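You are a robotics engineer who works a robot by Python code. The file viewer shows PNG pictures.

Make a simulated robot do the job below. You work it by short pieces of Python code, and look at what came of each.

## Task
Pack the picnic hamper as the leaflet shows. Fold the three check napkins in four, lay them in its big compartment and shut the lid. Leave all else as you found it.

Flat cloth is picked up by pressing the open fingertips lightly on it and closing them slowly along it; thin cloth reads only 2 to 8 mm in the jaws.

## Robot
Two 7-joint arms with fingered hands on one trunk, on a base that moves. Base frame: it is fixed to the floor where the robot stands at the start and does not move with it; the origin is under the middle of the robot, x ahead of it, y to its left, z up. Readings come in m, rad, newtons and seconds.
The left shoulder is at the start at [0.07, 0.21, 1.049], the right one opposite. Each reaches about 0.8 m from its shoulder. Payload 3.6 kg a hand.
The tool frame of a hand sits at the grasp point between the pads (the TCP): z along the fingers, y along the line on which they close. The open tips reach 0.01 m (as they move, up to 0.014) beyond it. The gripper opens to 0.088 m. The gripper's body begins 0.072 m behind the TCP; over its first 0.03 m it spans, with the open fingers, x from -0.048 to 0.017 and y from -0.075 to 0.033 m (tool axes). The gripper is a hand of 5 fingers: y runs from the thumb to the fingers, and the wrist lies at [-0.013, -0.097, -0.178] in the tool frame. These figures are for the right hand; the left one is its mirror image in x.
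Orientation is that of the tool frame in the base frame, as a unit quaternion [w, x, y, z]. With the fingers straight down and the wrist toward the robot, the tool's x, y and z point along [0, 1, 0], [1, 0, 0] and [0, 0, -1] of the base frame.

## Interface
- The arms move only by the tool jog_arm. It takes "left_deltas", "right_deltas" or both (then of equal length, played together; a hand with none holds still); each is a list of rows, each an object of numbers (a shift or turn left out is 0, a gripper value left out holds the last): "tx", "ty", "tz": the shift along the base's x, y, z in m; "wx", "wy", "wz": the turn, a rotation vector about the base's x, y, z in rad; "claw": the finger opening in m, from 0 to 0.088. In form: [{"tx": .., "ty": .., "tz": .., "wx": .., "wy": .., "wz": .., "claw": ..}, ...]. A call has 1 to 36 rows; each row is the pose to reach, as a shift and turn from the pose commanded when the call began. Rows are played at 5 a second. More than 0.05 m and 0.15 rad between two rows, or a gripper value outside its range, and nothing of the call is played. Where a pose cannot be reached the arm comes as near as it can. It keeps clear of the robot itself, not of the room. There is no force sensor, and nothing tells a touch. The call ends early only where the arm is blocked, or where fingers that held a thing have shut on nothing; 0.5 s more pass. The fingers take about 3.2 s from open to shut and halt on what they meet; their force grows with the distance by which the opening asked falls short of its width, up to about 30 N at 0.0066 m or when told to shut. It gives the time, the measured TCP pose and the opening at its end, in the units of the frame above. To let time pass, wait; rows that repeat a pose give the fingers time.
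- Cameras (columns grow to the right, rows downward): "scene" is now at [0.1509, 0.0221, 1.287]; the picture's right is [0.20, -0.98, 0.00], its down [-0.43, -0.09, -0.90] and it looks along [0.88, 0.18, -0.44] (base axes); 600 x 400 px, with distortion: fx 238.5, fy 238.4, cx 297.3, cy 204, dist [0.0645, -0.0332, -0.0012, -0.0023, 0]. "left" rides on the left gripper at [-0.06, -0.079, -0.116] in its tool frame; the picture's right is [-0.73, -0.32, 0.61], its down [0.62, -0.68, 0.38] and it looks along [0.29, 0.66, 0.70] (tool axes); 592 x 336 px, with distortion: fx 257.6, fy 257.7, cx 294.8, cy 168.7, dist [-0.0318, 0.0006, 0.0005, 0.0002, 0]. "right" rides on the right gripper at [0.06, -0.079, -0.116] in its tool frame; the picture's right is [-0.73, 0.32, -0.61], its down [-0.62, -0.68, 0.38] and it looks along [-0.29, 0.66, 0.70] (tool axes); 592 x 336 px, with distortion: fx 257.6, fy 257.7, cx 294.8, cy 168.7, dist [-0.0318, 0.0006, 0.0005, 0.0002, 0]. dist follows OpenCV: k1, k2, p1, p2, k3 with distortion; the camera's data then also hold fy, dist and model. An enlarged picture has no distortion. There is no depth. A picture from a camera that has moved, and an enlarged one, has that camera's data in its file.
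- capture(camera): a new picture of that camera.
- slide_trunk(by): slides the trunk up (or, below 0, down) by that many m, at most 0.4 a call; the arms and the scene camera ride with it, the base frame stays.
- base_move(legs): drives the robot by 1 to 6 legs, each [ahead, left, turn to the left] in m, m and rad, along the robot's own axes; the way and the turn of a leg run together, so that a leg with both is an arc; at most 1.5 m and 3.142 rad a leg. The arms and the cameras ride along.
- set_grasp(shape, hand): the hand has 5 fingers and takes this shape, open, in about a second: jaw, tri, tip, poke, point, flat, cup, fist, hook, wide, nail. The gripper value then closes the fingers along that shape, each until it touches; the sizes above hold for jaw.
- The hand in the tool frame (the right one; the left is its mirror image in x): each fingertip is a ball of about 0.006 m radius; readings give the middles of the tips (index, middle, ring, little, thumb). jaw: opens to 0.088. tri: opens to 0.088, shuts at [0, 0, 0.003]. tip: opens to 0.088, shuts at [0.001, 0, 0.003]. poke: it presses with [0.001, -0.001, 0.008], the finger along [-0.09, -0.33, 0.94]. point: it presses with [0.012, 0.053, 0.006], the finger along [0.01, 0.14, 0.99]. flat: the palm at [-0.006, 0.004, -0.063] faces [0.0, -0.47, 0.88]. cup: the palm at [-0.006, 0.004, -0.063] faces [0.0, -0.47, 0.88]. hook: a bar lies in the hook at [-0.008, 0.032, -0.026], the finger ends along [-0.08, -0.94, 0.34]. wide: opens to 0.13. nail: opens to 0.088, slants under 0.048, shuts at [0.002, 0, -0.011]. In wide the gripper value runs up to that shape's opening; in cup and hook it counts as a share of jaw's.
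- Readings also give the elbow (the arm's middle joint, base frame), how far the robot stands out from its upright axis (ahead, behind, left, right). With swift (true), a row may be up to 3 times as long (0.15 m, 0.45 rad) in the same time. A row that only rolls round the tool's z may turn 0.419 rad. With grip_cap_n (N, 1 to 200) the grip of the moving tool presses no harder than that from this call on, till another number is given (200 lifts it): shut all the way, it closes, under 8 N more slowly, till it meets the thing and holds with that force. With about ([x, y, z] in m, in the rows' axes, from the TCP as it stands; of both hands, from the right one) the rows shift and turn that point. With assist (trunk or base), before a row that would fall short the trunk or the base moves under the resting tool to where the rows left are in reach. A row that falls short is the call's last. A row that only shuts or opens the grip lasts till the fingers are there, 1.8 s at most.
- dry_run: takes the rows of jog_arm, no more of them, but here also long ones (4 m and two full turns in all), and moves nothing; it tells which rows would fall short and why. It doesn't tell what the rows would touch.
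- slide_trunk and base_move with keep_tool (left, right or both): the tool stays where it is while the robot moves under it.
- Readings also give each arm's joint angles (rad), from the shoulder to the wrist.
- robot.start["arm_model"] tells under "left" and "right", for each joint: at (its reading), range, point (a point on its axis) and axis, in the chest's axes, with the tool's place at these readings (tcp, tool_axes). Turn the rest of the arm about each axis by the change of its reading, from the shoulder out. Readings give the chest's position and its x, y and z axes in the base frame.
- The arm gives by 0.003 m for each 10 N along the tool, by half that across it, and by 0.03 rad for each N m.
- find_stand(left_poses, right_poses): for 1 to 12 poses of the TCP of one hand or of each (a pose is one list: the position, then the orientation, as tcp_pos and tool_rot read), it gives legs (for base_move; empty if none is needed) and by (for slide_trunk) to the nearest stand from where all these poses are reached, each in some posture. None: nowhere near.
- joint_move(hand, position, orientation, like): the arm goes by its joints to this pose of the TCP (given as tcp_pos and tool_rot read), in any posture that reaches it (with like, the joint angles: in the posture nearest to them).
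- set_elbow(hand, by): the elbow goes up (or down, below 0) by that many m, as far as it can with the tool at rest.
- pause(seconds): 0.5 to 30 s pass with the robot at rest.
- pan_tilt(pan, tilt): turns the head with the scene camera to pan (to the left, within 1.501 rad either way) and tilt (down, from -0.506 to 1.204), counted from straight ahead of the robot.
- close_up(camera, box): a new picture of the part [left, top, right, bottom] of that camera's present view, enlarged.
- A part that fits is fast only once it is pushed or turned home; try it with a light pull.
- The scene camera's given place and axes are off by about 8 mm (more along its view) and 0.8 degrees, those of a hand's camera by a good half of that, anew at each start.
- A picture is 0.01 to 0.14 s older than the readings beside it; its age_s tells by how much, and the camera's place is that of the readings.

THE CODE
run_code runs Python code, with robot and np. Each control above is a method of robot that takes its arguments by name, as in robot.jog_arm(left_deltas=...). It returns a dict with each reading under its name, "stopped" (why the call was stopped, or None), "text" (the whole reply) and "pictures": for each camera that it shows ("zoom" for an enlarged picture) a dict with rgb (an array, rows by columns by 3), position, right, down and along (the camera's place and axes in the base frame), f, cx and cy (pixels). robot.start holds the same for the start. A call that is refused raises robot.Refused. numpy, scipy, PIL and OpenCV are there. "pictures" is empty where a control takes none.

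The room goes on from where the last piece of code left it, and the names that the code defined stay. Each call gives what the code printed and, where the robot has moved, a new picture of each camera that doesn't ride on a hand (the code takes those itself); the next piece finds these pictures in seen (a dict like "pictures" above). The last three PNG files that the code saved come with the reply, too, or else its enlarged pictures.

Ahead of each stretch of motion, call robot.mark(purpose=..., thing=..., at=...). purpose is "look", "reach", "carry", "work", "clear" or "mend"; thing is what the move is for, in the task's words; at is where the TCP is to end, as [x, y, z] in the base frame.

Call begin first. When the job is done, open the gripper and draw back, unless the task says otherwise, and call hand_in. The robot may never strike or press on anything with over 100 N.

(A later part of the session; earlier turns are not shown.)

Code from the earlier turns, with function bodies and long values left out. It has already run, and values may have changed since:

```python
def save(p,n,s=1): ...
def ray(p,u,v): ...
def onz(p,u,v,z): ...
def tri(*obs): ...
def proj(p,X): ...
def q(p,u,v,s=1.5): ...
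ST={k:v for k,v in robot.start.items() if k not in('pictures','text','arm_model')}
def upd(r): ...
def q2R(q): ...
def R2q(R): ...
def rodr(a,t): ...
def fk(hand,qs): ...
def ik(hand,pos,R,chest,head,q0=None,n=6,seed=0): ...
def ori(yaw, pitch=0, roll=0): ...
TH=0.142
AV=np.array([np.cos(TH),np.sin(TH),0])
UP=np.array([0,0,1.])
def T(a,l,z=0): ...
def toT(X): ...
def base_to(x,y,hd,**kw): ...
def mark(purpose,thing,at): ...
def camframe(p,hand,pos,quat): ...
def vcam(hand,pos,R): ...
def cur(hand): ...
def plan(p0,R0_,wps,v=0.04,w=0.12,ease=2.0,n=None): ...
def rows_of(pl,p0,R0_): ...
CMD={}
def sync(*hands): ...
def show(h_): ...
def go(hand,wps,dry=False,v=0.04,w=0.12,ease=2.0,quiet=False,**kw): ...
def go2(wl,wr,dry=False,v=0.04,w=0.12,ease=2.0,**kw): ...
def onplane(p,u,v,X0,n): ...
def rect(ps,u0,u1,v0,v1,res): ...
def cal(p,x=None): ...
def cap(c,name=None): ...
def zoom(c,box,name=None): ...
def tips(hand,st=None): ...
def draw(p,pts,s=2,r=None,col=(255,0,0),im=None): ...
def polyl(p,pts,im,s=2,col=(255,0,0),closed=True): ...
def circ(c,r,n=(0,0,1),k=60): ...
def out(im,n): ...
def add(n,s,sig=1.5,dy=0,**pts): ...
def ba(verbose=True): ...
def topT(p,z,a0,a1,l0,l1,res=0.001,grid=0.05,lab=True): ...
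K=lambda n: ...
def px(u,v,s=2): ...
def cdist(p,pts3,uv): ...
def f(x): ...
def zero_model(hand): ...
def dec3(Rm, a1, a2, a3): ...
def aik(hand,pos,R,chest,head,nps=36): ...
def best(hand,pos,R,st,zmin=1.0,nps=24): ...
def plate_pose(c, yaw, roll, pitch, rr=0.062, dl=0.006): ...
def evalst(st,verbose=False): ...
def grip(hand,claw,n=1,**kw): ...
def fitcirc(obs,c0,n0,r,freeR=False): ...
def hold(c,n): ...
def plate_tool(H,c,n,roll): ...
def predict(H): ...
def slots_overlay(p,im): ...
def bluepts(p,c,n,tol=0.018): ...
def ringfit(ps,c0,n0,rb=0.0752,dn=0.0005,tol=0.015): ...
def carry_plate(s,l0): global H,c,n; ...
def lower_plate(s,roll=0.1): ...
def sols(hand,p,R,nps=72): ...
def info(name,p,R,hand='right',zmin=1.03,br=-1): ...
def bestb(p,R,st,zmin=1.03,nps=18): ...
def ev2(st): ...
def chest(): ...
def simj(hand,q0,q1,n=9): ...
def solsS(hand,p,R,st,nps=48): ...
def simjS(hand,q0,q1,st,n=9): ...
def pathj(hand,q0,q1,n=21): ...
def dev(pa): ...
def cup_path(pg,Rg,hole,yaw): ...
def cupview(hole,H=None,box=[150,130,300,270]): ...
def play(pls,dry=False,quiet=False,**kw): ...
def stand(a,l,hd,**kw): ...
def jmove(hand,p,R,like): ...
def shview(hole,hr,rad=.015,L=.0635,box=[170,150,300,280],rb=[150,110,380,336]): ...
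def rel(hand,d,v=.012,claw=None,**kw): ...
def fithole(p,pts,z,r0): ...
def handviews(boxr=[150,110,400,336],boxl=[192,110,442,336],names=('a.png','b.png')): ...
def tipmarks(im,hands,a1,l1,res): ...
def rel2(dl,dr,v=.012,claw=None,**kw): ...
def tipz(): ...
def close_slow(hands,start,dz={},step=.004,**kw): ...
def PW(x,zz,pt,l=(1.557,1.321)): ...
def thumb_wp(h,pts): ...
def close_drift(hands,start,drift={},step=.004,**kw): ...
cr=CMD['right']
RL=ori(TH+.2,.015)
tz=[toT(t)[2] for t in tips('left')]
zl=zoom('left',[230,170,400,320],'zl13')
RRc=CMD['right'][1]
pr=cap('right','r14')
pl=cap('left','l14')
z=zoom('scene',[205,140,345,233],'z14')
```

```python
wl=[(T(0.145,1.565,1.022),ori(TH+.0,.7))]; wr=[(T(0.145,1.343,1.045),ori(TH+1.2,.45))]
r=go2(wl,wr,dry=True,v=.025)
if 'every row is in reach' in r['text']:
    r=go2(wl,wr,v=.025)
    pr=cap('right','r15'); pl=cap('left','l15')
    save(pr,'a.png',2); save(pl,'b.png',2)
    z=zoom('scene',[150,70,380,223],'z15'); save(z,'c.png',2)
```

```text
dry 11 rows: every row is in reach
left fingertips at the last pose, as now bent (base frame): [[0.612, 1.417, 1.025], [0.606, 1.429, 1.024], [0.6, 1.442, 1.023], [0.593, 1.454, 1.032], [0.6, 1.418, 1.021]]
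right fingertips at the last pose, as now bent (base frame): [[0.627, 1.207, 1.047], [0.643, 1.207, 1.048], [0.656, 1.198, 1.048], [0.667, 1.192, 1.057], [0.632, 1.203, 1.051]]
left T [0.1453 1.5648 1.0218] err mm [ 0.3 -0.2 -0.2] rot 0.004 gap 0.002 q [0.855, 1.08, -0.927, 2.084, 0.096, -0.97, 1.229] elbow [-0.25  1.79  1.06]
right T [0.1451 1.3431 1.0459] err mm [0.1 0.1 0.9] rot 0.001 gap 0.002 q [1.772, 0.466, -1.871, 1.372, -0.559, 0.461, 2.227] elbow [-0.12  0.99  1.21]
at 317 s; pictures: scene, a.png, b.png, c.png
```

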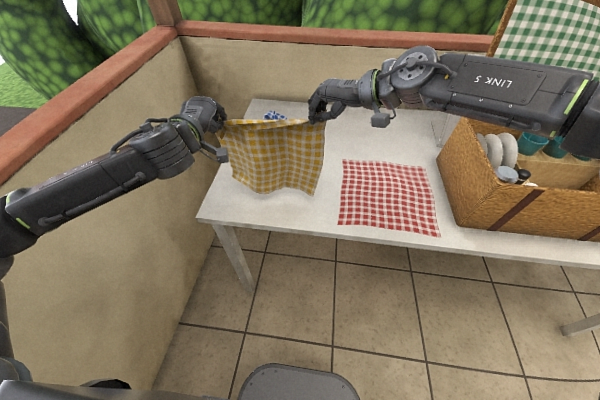

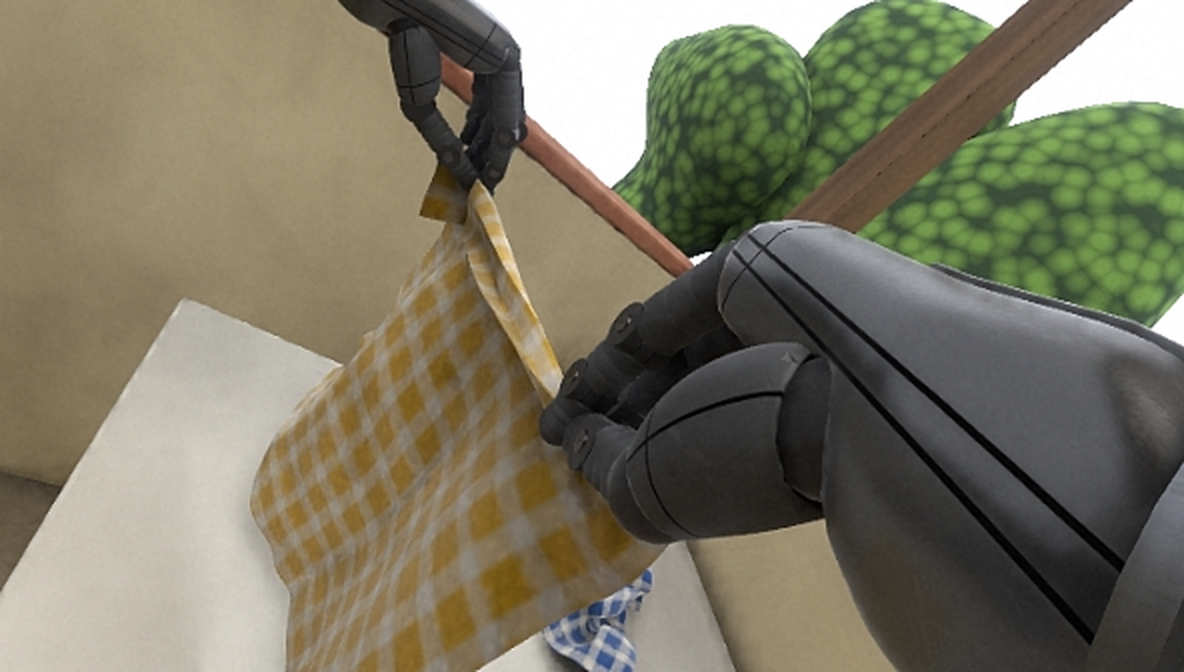

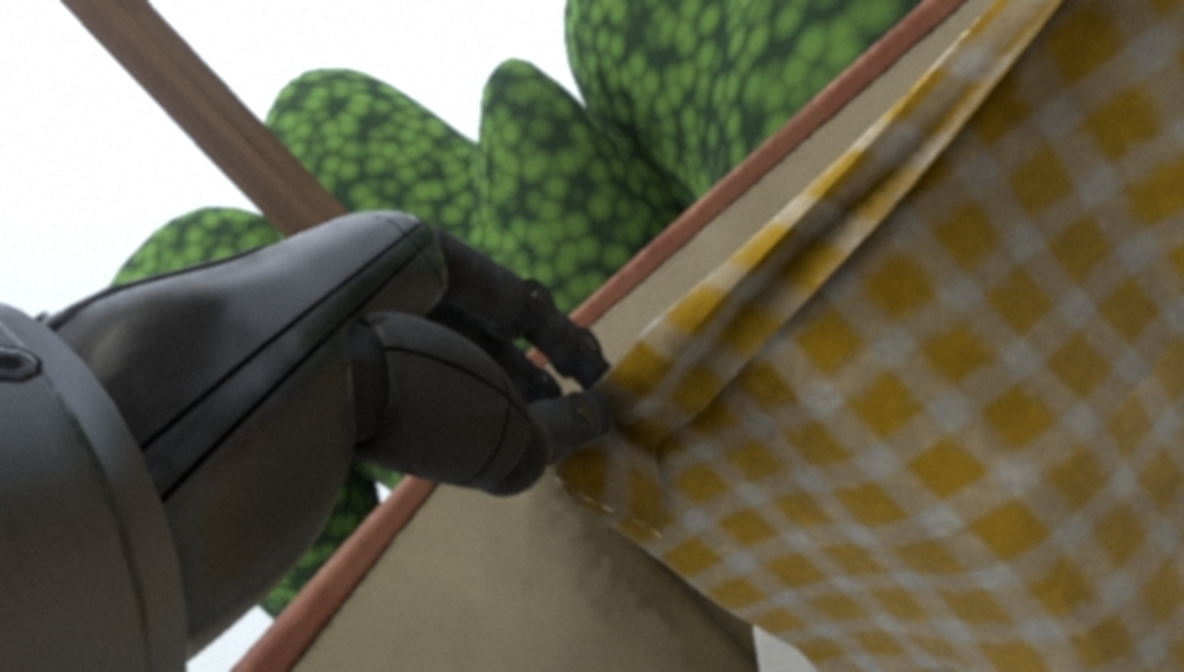

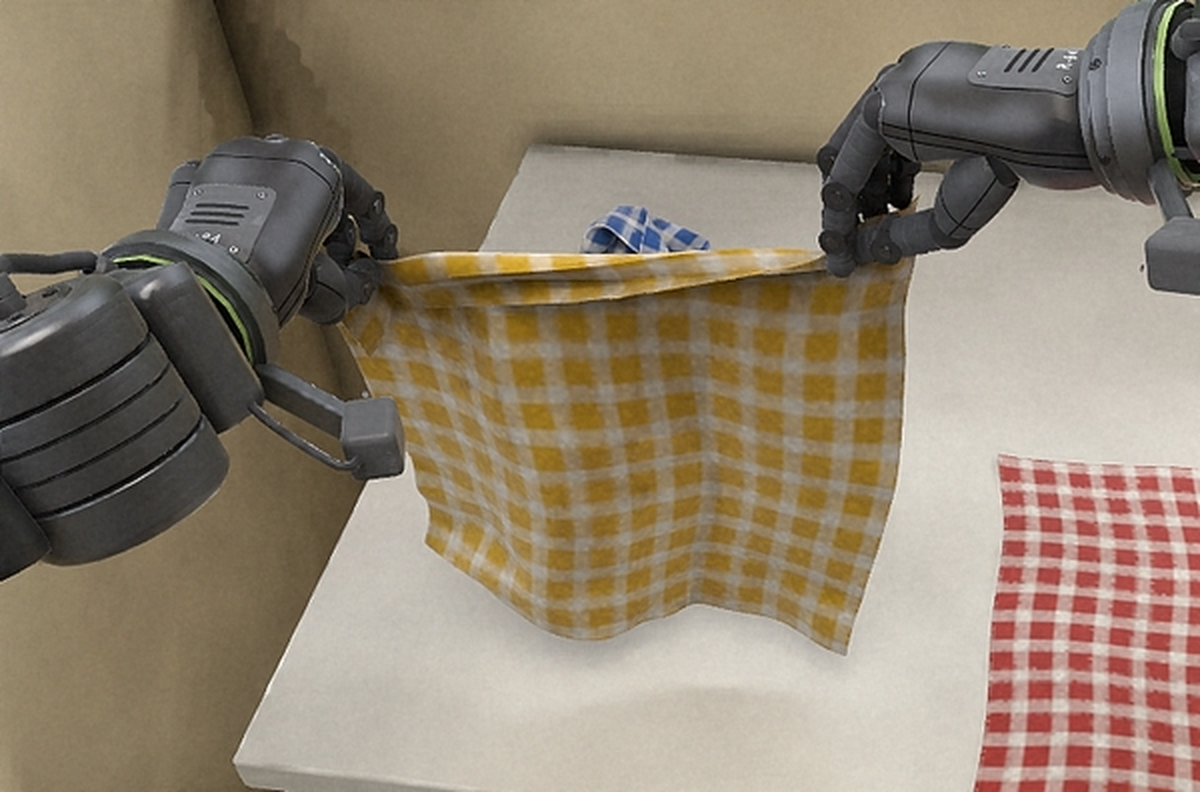

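```python
for a_,b_ in [((290,592),(700,605)),((252,505),(590,640))]:
    X,e=tri((pr,*px(*a_)),(z,*px(*b_))); print(np.round(toT(X),3),e)
for nm,u,v in [('BR',847,655),('BL',428,545),('TRcorner',917,198),('hem edge',600,303)]:
    print(nm,[np.round(toT(onplane(z,*px(u,v),T(a,1.4,.8),AV)),3) for a in (0.12,0.145,0.17)])
zr=zoom('right',[100,60,400,336],'zr15'); save(zr,'a.png',2)
zs=zoom('scene',[280,85,350,135],'zs15'); save(zs,'b.png',2)
```

```text
[0.175 1.427 0.79 ] [0.0012, 0.0012]
[0.147 1.487 0.78 ] [0.0014, 0.0014]
BR [array([0.12 , 1.336, 0.82 ]), array([0.145, 1.336, 0.79 ]), array([0.17 , 1.336, 0.76 ])]
BL [array([0.12 , 1.558, 0.881]), array([0.145, 1.57 , 0.855]), array([0.17 , 1.583, 0.828])]
TRcorner [array([0.12 , 1.323, 1.091]), array([0.145, 1.322, 1.077]), array([0.17 , 1.322, 1.062])]
hem edge [array([0.12 , 1.45 , 1.036]), array([0.145, 1.457, 1.018]), array([0.17 , 1.463, 1.001])]
at 317 s; pictures: a.png, b.png
```

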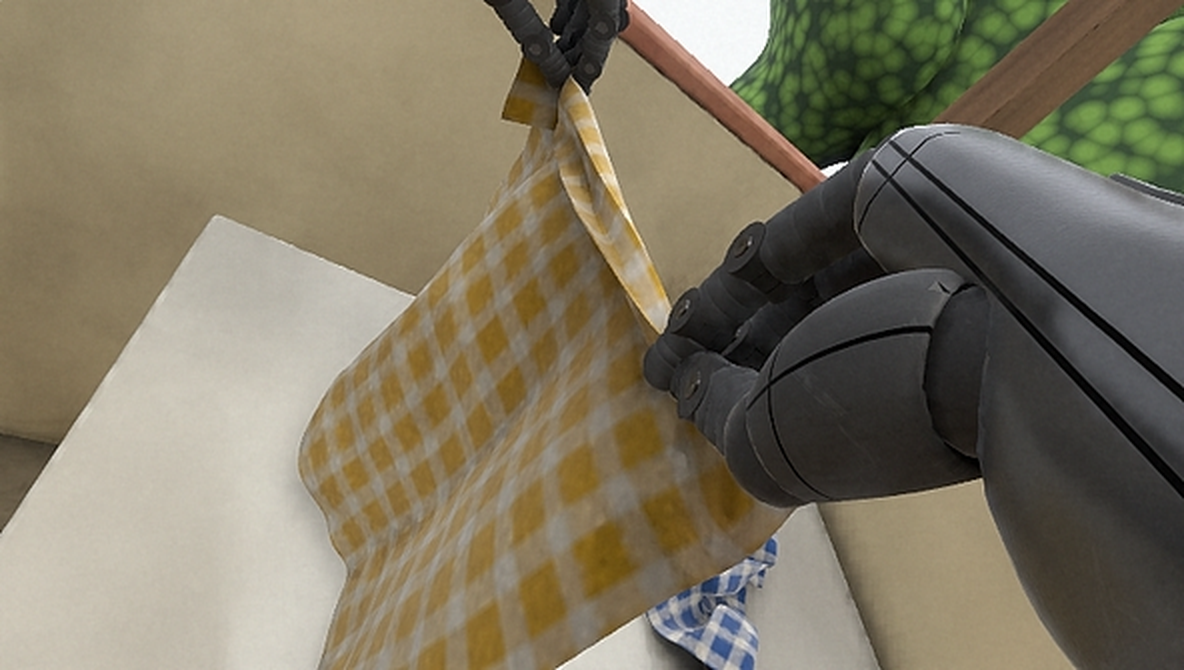

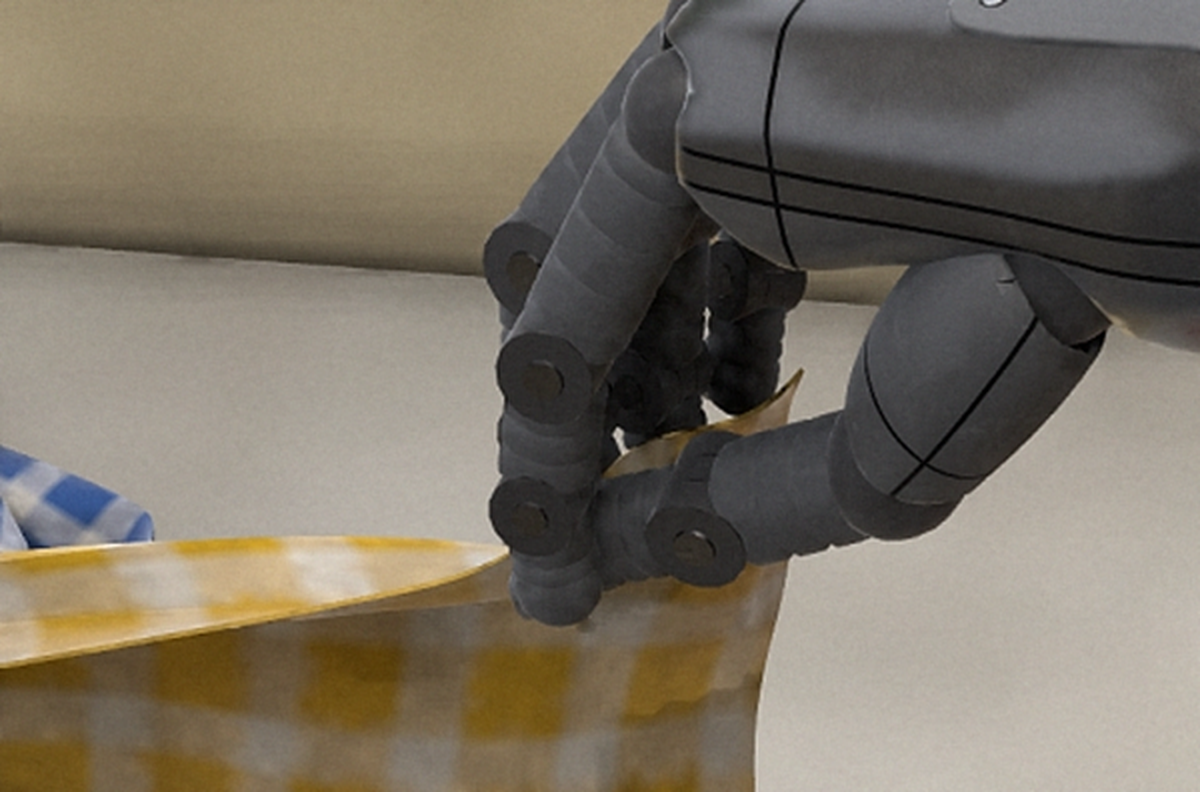

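```python
wl=[(T(0.09,1.565,1.0),ori(TH,.75)),(T(0.19,1.565,0.93),ori(TH-.05,.75)),(T(0.285,1.565,0.852),ori(TH-.1,.75))]
wr=[(T(0.09,1.343,1.022),ori(TH+1.1,.5)),(T(0.19,1.343,0.952),ori(TH+.85,.6)),(T(0.285,1.343,0.874),ori(TH+.55,.75))]
r=go2(wl,wr,dry=True,v=.025); print(r['text'][:600])
for yw,pt in [(.55,.75),(.45,.8),(.7,.6)]:
    info('R',T(0.285,1.343,0.874),ori(TH+yw,pt),'right',zmin=.8)
```

```text
dry 15 rows: every row is in reach
left fingertips at the last pose, as now bent (base frame): [[0.749, 1.43, 0.855], [0.743, 1.448, 0.853], [0.74, 1.462, 0.853], [0.734, 1.475, 0.862], [0.74, 1.436, 0.853]]
right fingertips at the last pose, as now bent (base frame): [[0.772, 1.228, 0.877], [0.783, 1.216, 0.878], [0.787, 1.203, 0.877], [0.791, 1.189, 0.885], [0.773, 1.221, 0.882]]
every row is in reach
left fingertips at the last pose, as now bent (base frame): [[0.749, 1.43, 0.855], [0.743, 1.448, 0.853], [0.74, 1.462, 0.853], [0.734, 1.475, 0.862], [0.74, 1.436, 0.853]]
right fingertips at the last pose, as now bent (base frame): [[0.772, 1.228, 0.877], [0.783, 1.216, 0.878], [0.787, 1.203, 0.877], [0.791, 1.189, 0.885], [0.773, 1.221, 0.882]]
R [0.285 1.343 0.874] 0.42 [ 0.98  0.02 -0.96  0.66  1.98 -0.07 -1.22] [-0.13  1.12  1.  ]
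R [0.285 1.343 0.874] 0.49 [ 1.15  0.08 -1.59  0.72 -1.05 -0.29  2.42] [-0.12  1.1   1.03]
R [0.285 1.343 0.874] 0.38 [ 1.18 -0.01 -1.33  0.42  2.47 -0.29 -1.37] [-0.11  1.13  1.05]
at 317 s; pictures: scene
```

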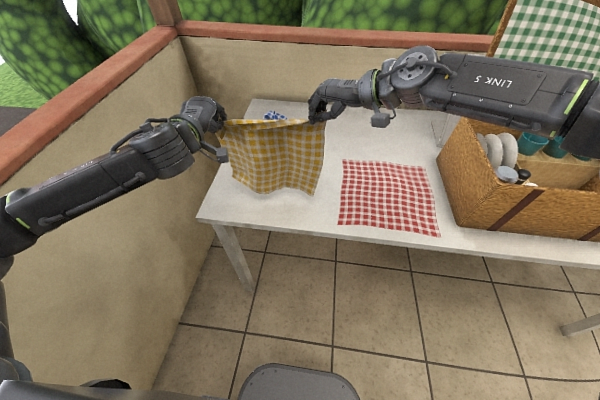

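```python
mark('work','yellow check napkin (lay the lower half flat)',wr[-1][0])
r=go2(wl,wr,v=.022)
pr=cap('right','r16'); pl=cap('left','l16')
save(pr,'a.png',2)
z=zoom('scene',[205,125,355,225],'z16'); save(z,'b.png',2)
im=topT(z,.753,0.03,0.40,1.24,1.66,res=.0005,grid=.05); out(tipmarks(im,['left','right'],.40,1.66,.0005),'c.png')
```

```text
left T [0.2847 1.5649 0.8507] err mm [-0.2 -0.2 -1.3] rot 0.004 gap 0.002 q [0.773, 0.569, -0.874, 1.08, -0.541, -0.25, 1.497] elbow [-0.18  1.67  0.98]
right T [0.2864 1.3438 0.8737] err mm [ 1.2  1.  -0.3] rot 0.002 gap 0.002 q [0.974, 0.031, -0.932, 0.679, -1.297, 0.079, 2.037] elbow [-0.14  1.12  1.  ]
at 322 s; pictures: scene, a.png, b.png, c.png
```

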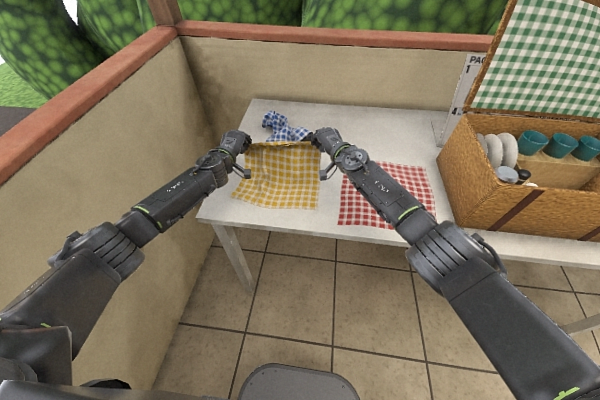

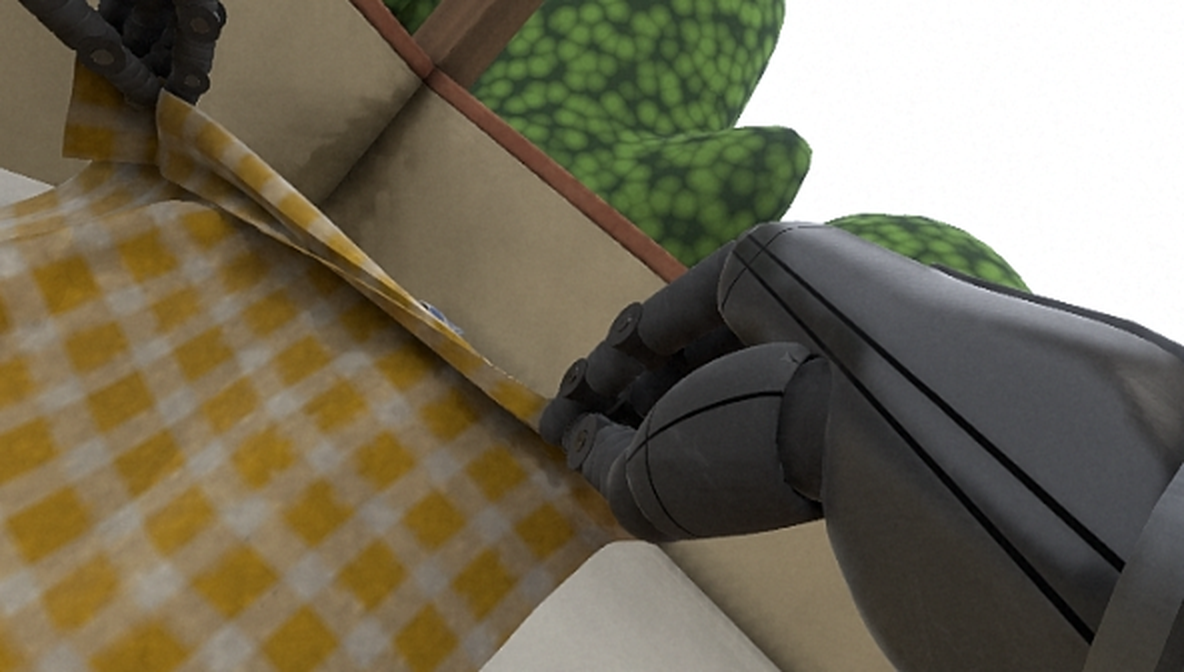

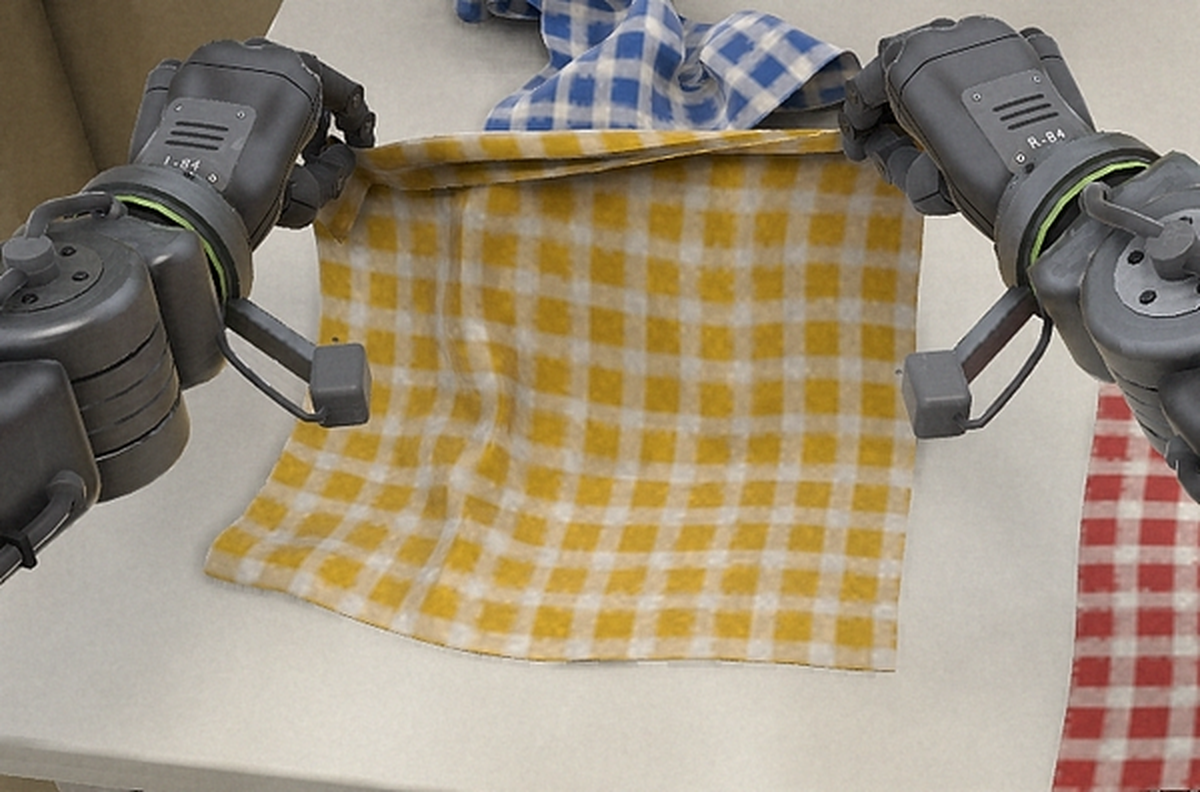

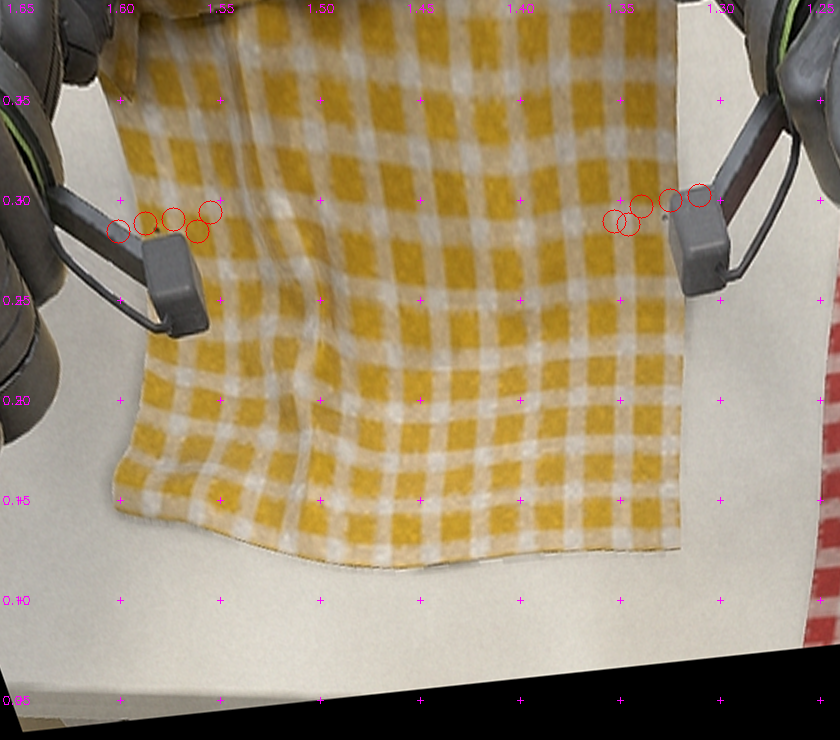

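```python
wl=[(T(0.293,1.573,0.838),ori(TH-.1,.72)),(T(0.25,1.574,0.826),ori(TH-.05,.55)),(T(0.21,1.574,0.805),ori(TH,.3)),(T(0.182,1.574,0.785),ori(TH+.05,.12))]
wr=[(T(0.291,1.343,0.861),ori(TH+.5,.75)),(T(0.24,1.343,0.846),ori(TH+.7,.55)),(T(0.195,1.344,0.815),ori(TH+1.0,.3)),(T(0.162,1.345,0.787),ori(TH+1.25,.12))]
r=go2(wl,wr,dry=True,v=.015)
if 'every row is in reach' in r['text']:
    mark('work','yellow check napkin (first fold)',wr[-1][0])
    r=go2(wl,wr,v=.015)
    pr=cap('right','r17'); pl=cap('left','l17')
    save(pr,'a.png',2); save(pl,'b.png',2)
    z=zoom('scene',[205,140,345,233],'z17'); save(z,'c.png',2)
```

```text
dry 14 rows: every row is in reach
left fingertips at the last pose, as now bent (base frame): [[0.648, 1.427, 0.782], [0.639, 1.443, 0.784], [0.634, 1.456, 0.785], [0.632, 1.469, 0.795], [0.638, 1.431, 0.786]]
right fingertips at the last pose, as now bent (base frame): [[0.644, 1.211, 0.786], [0.66, 1.21, 0.786], [0.672, 1.202, 0.789], [0.685, 1.2, 0.799], [0.65, 1.21, 0.792]]
left T [0.1826 1.5734 0.7848] err mm [ 0.7 -0.5 -0.2] rot 0.004 gap 0.0014 q [1.1, 0.791, -1.503, 1.379, 0.567, -0.744, 1.112] elbow [-0.17  1.72  1.05]
right T [0.1626 1.3457 0.7875] err mm [0.5 0.8 0.5] rot 0.005 gap 0.002 q [1.251, 0.091, -1.712, 0.663, -0.911, 0.702, 2.025] elbow [-0.11  1.1   1.06]
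at 325 s; pictures: scene, a.png, b.png, c.png
```

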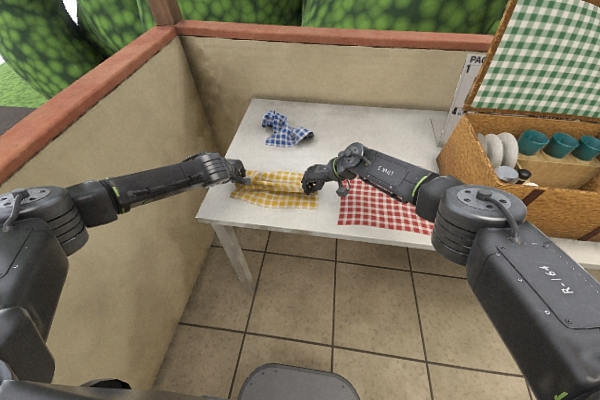

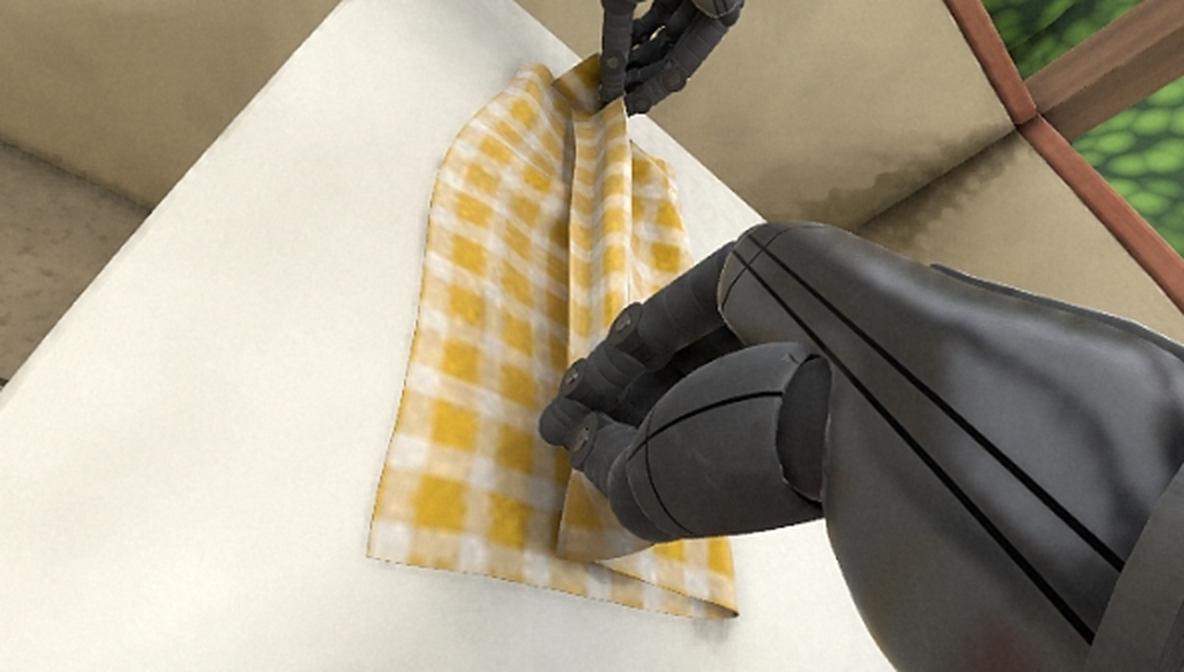

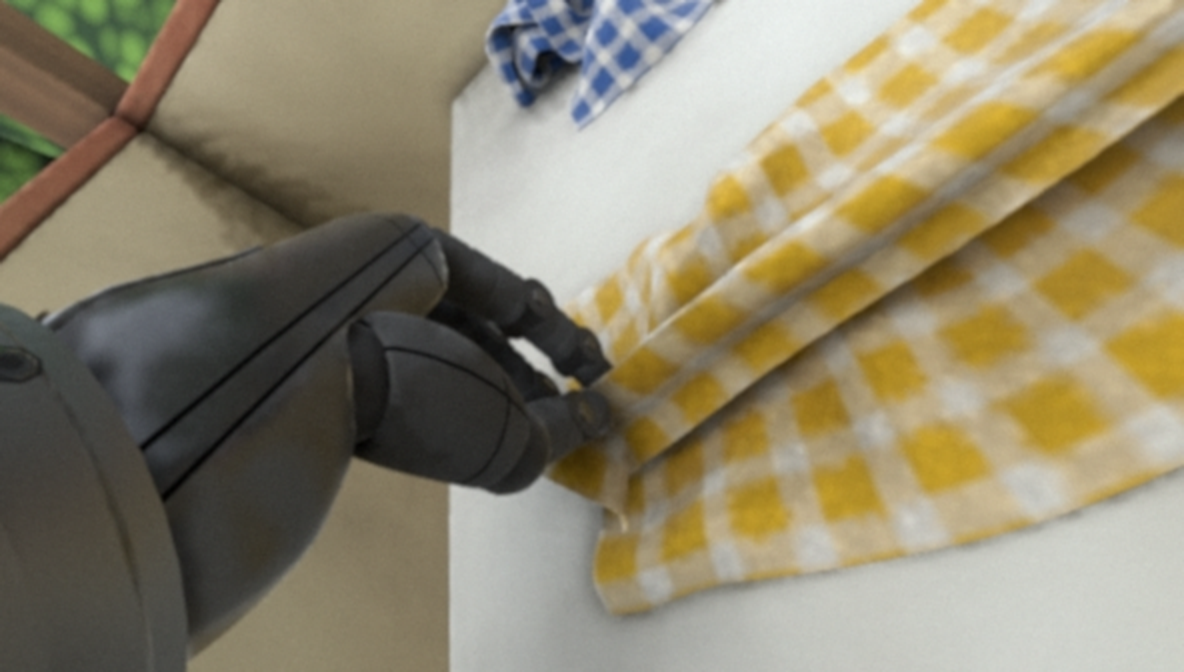

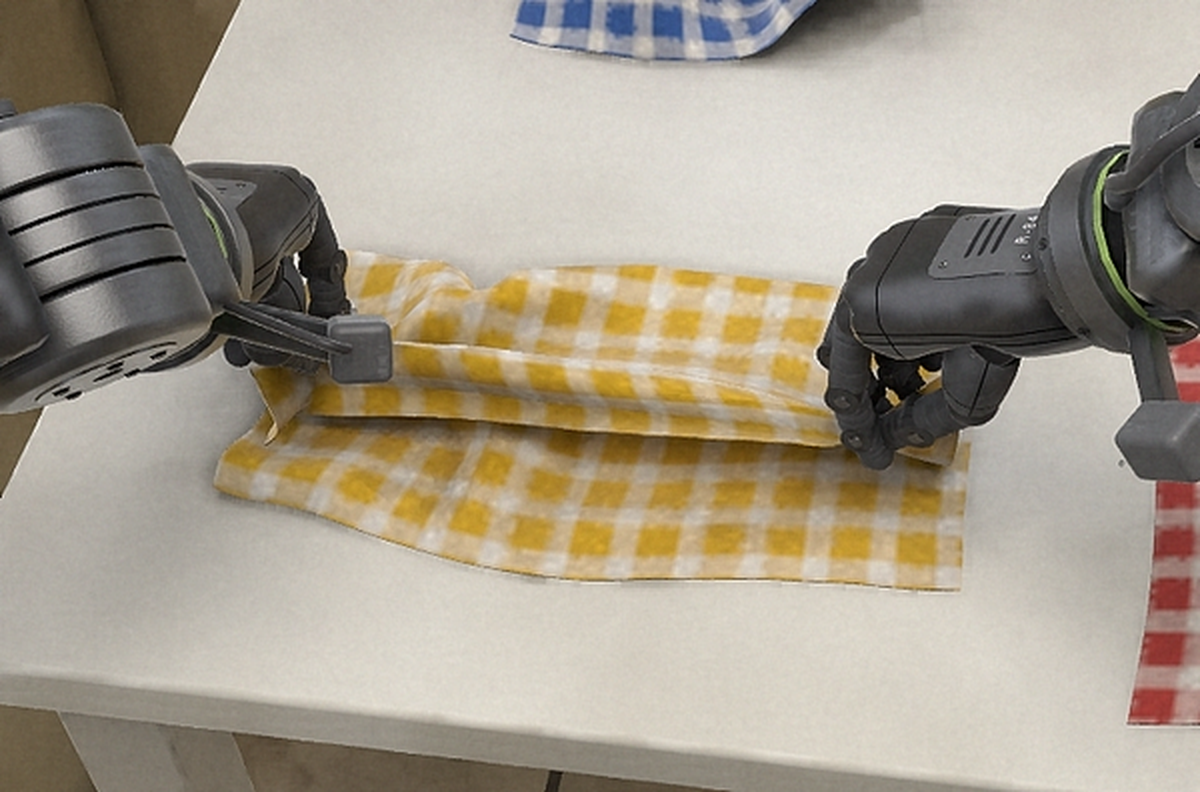

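```python
for nm,u,v,zz in [('NR',368,556,.753),('loopR',737,614,.756),('NL',540,65,.757),('near mid',425,260,.753)]:
    print(nm,np.round(toT(onz(pr,*px(u,v),zz)),3))
for a_,b_ in [((558,560),(950,467)),((570,300),(700,440)),((552,83),(270,442)),((575,120),(310,415))]:
    X,e=tri((pr,*px(*a_)),(z,*px(*b_))); print(np.round(toT(X),3),e)
im=topT(z,.757,0.08,0.34,1.26,1.66,res=.0004,grid=.025); out(tipmarks(im,['left','right'],.34,1.66,.0004),'a.png')
zl=zoom('left',[260,200,460,336],'zl17'); save(zl,'b.png',2)
zr=zoom('right',[200,0,360,120],'zr17'); save(zr,'c.png',2)
```

```text
NR [0.127 1.319 0.753]
loopR [0.273 1.321 0.756]
NL [0.154 1.612 0.757]
near mid [0.121 1.42  0.753]
[0.184 1.327 0.756] [0.0005, 0.0005]
[0.176 1.421 0.768] [0.0001, 0.0001]
[0.16  1.583 0.765] [0.0003, 0.0003]
[0.181 1.574 0.759] [0.0006, 0.0006]
at 325 s; pictures: a.png, b.png, c.png
```

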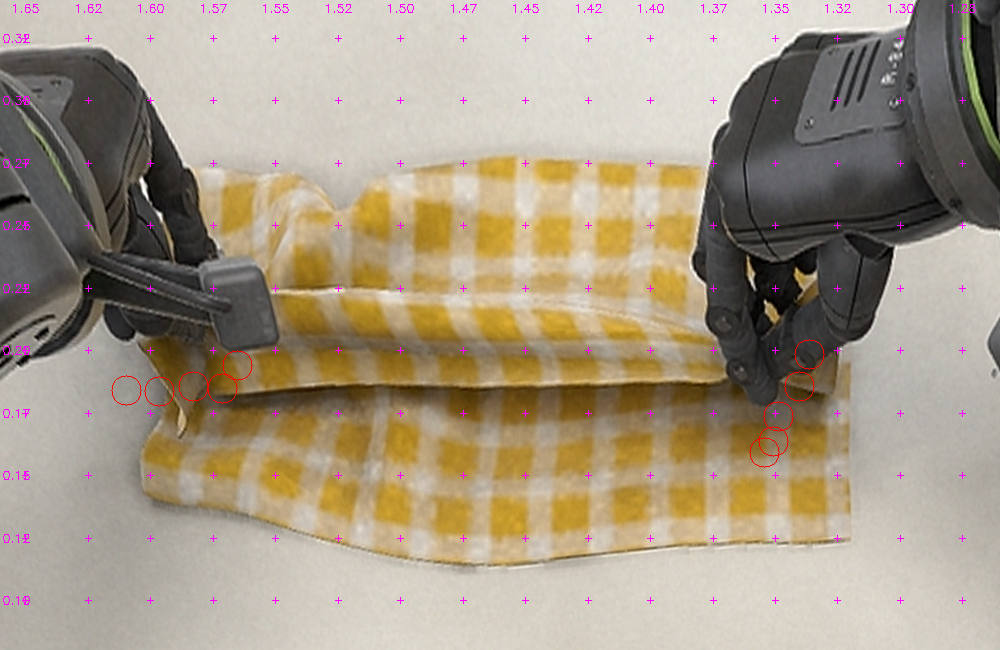

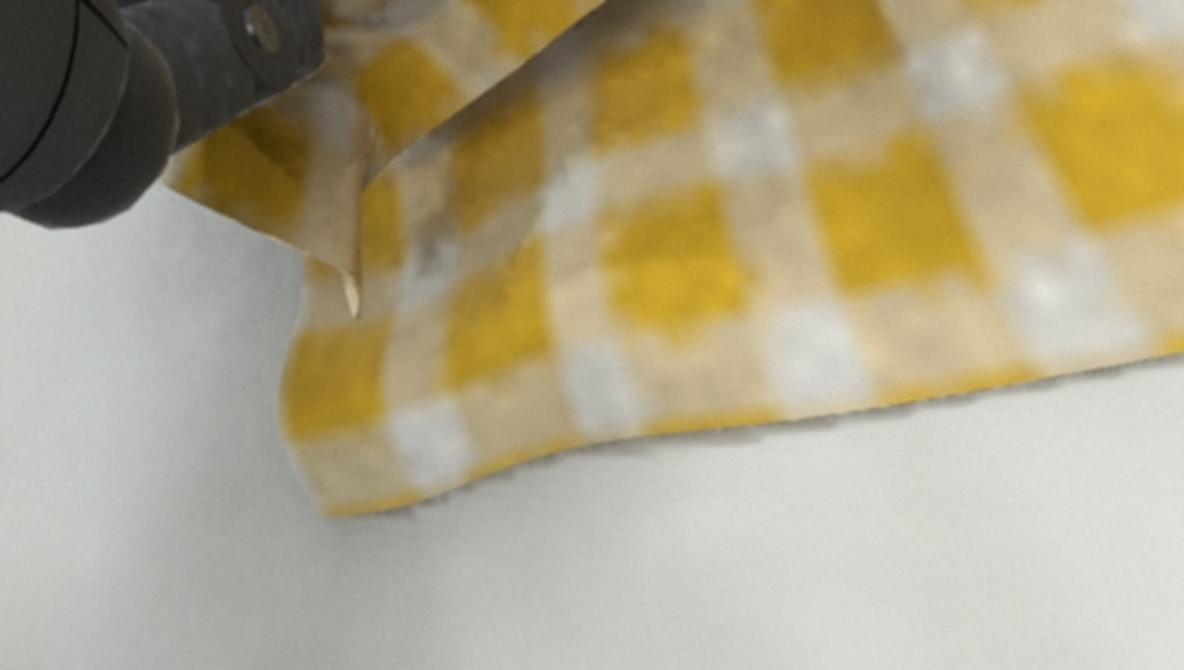

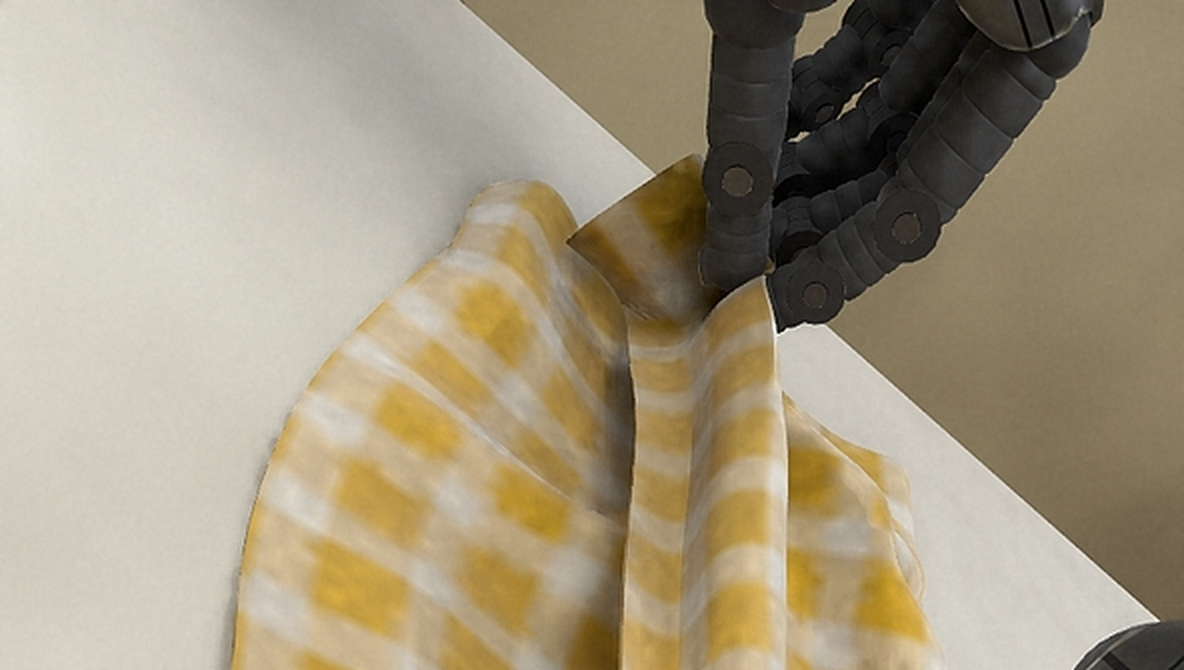

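```python
RLc,RRc=CMD['left'][1],CMD['right'][1]
wl=[(T(0.158,1.575,0.787),RLc)]; wr=[(T(0.124,1.343,0.791),RRc)]
r=go2(wl,wr,v=.012)
pr=cap('right','r18'); z=zoom('scene',[205,140,345,233],'z18')
save(pr,'a.png',2)
im=topT(z,.757,0.08,0.34,1.26,1.66,res=.0004,grid=.025); out(tipmarks(im,['left','right'],.34,1.66,.0004),'b.png')
print('NR',np.round(toT(onz(pr,*px(368,556),.753)),3))
```

```text
left T [0.1583 1.5735 0.7863] err mm [ 0.5 -1.4 -0.7] rot 0.005 gap 0.0014 q [1.093, 0.857, -1.529, 1.504, 0.515, -0.778, 1.19] elbow [-0.19  1.74  1.06]
right T [0.1249 1.3442 0.7926] err mm [0.7 1.3 1.6] rot 0.006 gap 0.0017 q [1.323, 0.248, -1.845, 1.042, -0.997, 0.524, 2.257] elbow [-0.11  1.05  1.08]
NR [0.091 1.319 0.753]
at 327 s; pictures: scene, a.png, b.png
```

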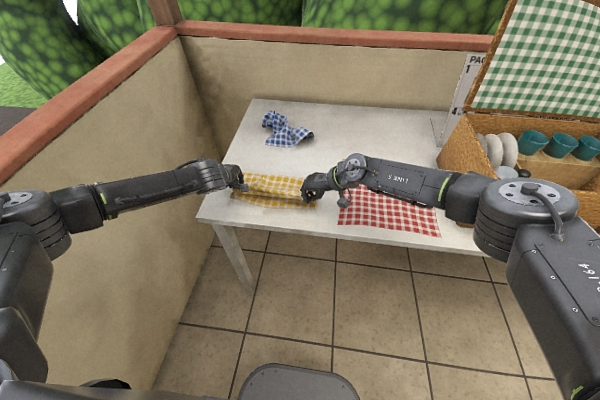

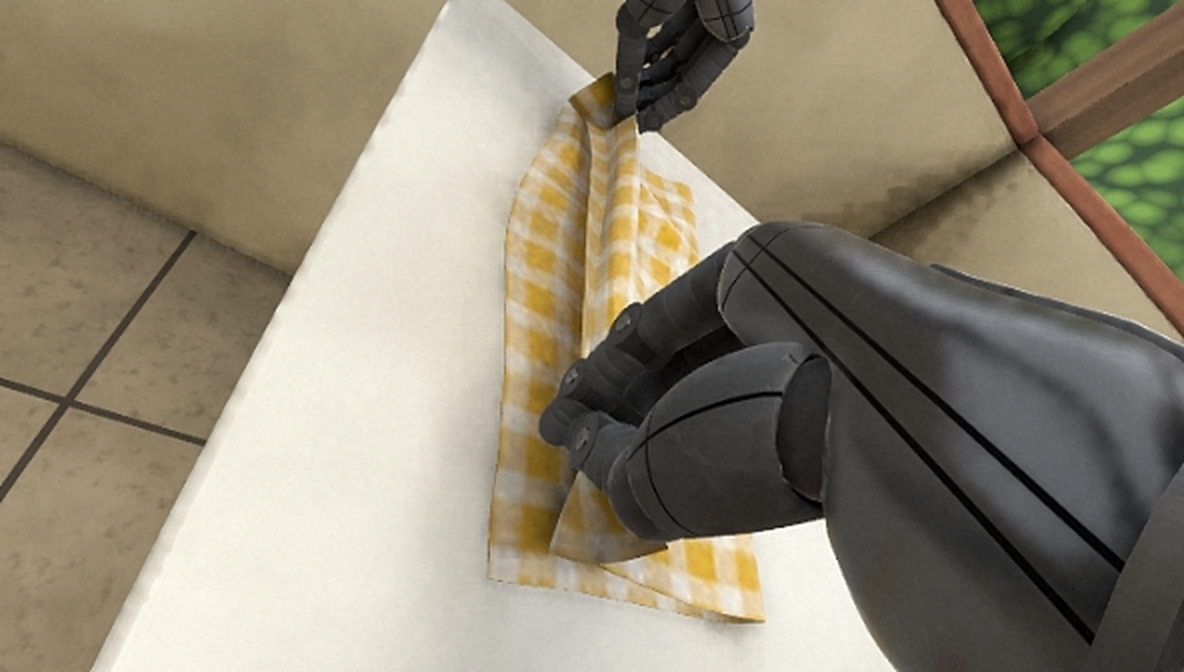

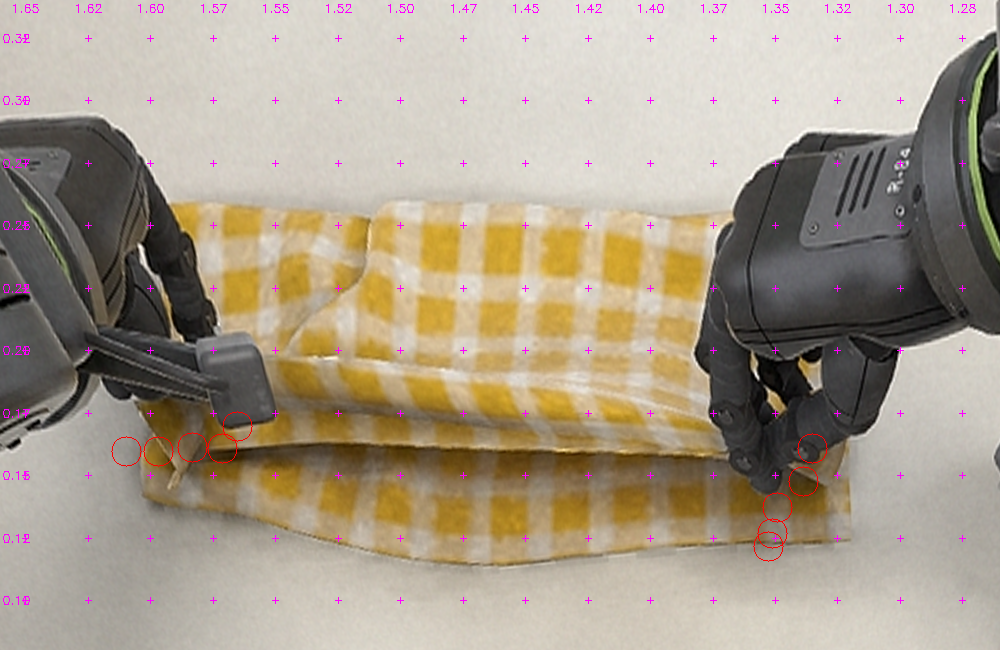

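```python
r=go2([(T(0.156,1.574,0.769),RLc)],[(T(0.122,1.349,0.771),RRc)],v=.008)
pr=cap('right','r19'); save(pr,'a.png',2)
mark('clear','yellow check napkin',T(0.122,1.349,0.81))
pl_,pr_=CMD['left'][0],CMD['right'][0]
r=play({'left':[(pl_+d*UP,RLc,.03) for d in (0.001,.003,.006,.012,.022,.035)],'right':[(pr_+d*UP,RRc,.03) for d in (0.001,.003,.006,.012,.022,.035)]})
pr=cap('right','r20'); save(pr,'b.png',2); z=zoom('scene',[205,140,345,233],'z20')
im=topT(z,.757,0.08,0.34,1.26,1.66,res=.0004,grid=.025); out(im,'c.png')
```

```text
left T [0.1561 1.5737 0.7691] err mm [ 0.1 -0.3  0.1] rot 0.005 gap 0.0014 q [1.058, 0.84, -1.525, 1.471, 0.476, -0.756, 1.211] elbow [-0.19  1.73  1.05]
right T [0.1219 1.3491 0.7721] err mm [-0.2  0.1  1.1] rot 0.003 gap 0.0017 q [1.274, 0.216, -1.834, 0.986, -0.99, 0.517, 2.217] elbow [-0.11  1.06  1.06]
left T [0.1559 1.5743 0.8035] err mm [-0.2  0.3 -0.5] rot 0.005 gap 0.0316 q [1.107, 0.883, -1.504, 1.553, 0.541, -0.82, 1.166] elbow [-0.19  1.74  1.06]
right T [0.122  1.3491 0.807 ] err mm [-0.1  0.1  1. ] rot 0.001 gap 0.0275 q [1.368, 0.255, -1.874, 1.091, -1.005, 0.513, 2.318] elbow [-0.11  1.05  1.09]
at 330 s; pictures: scene, a.png, b.png, c.png
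```

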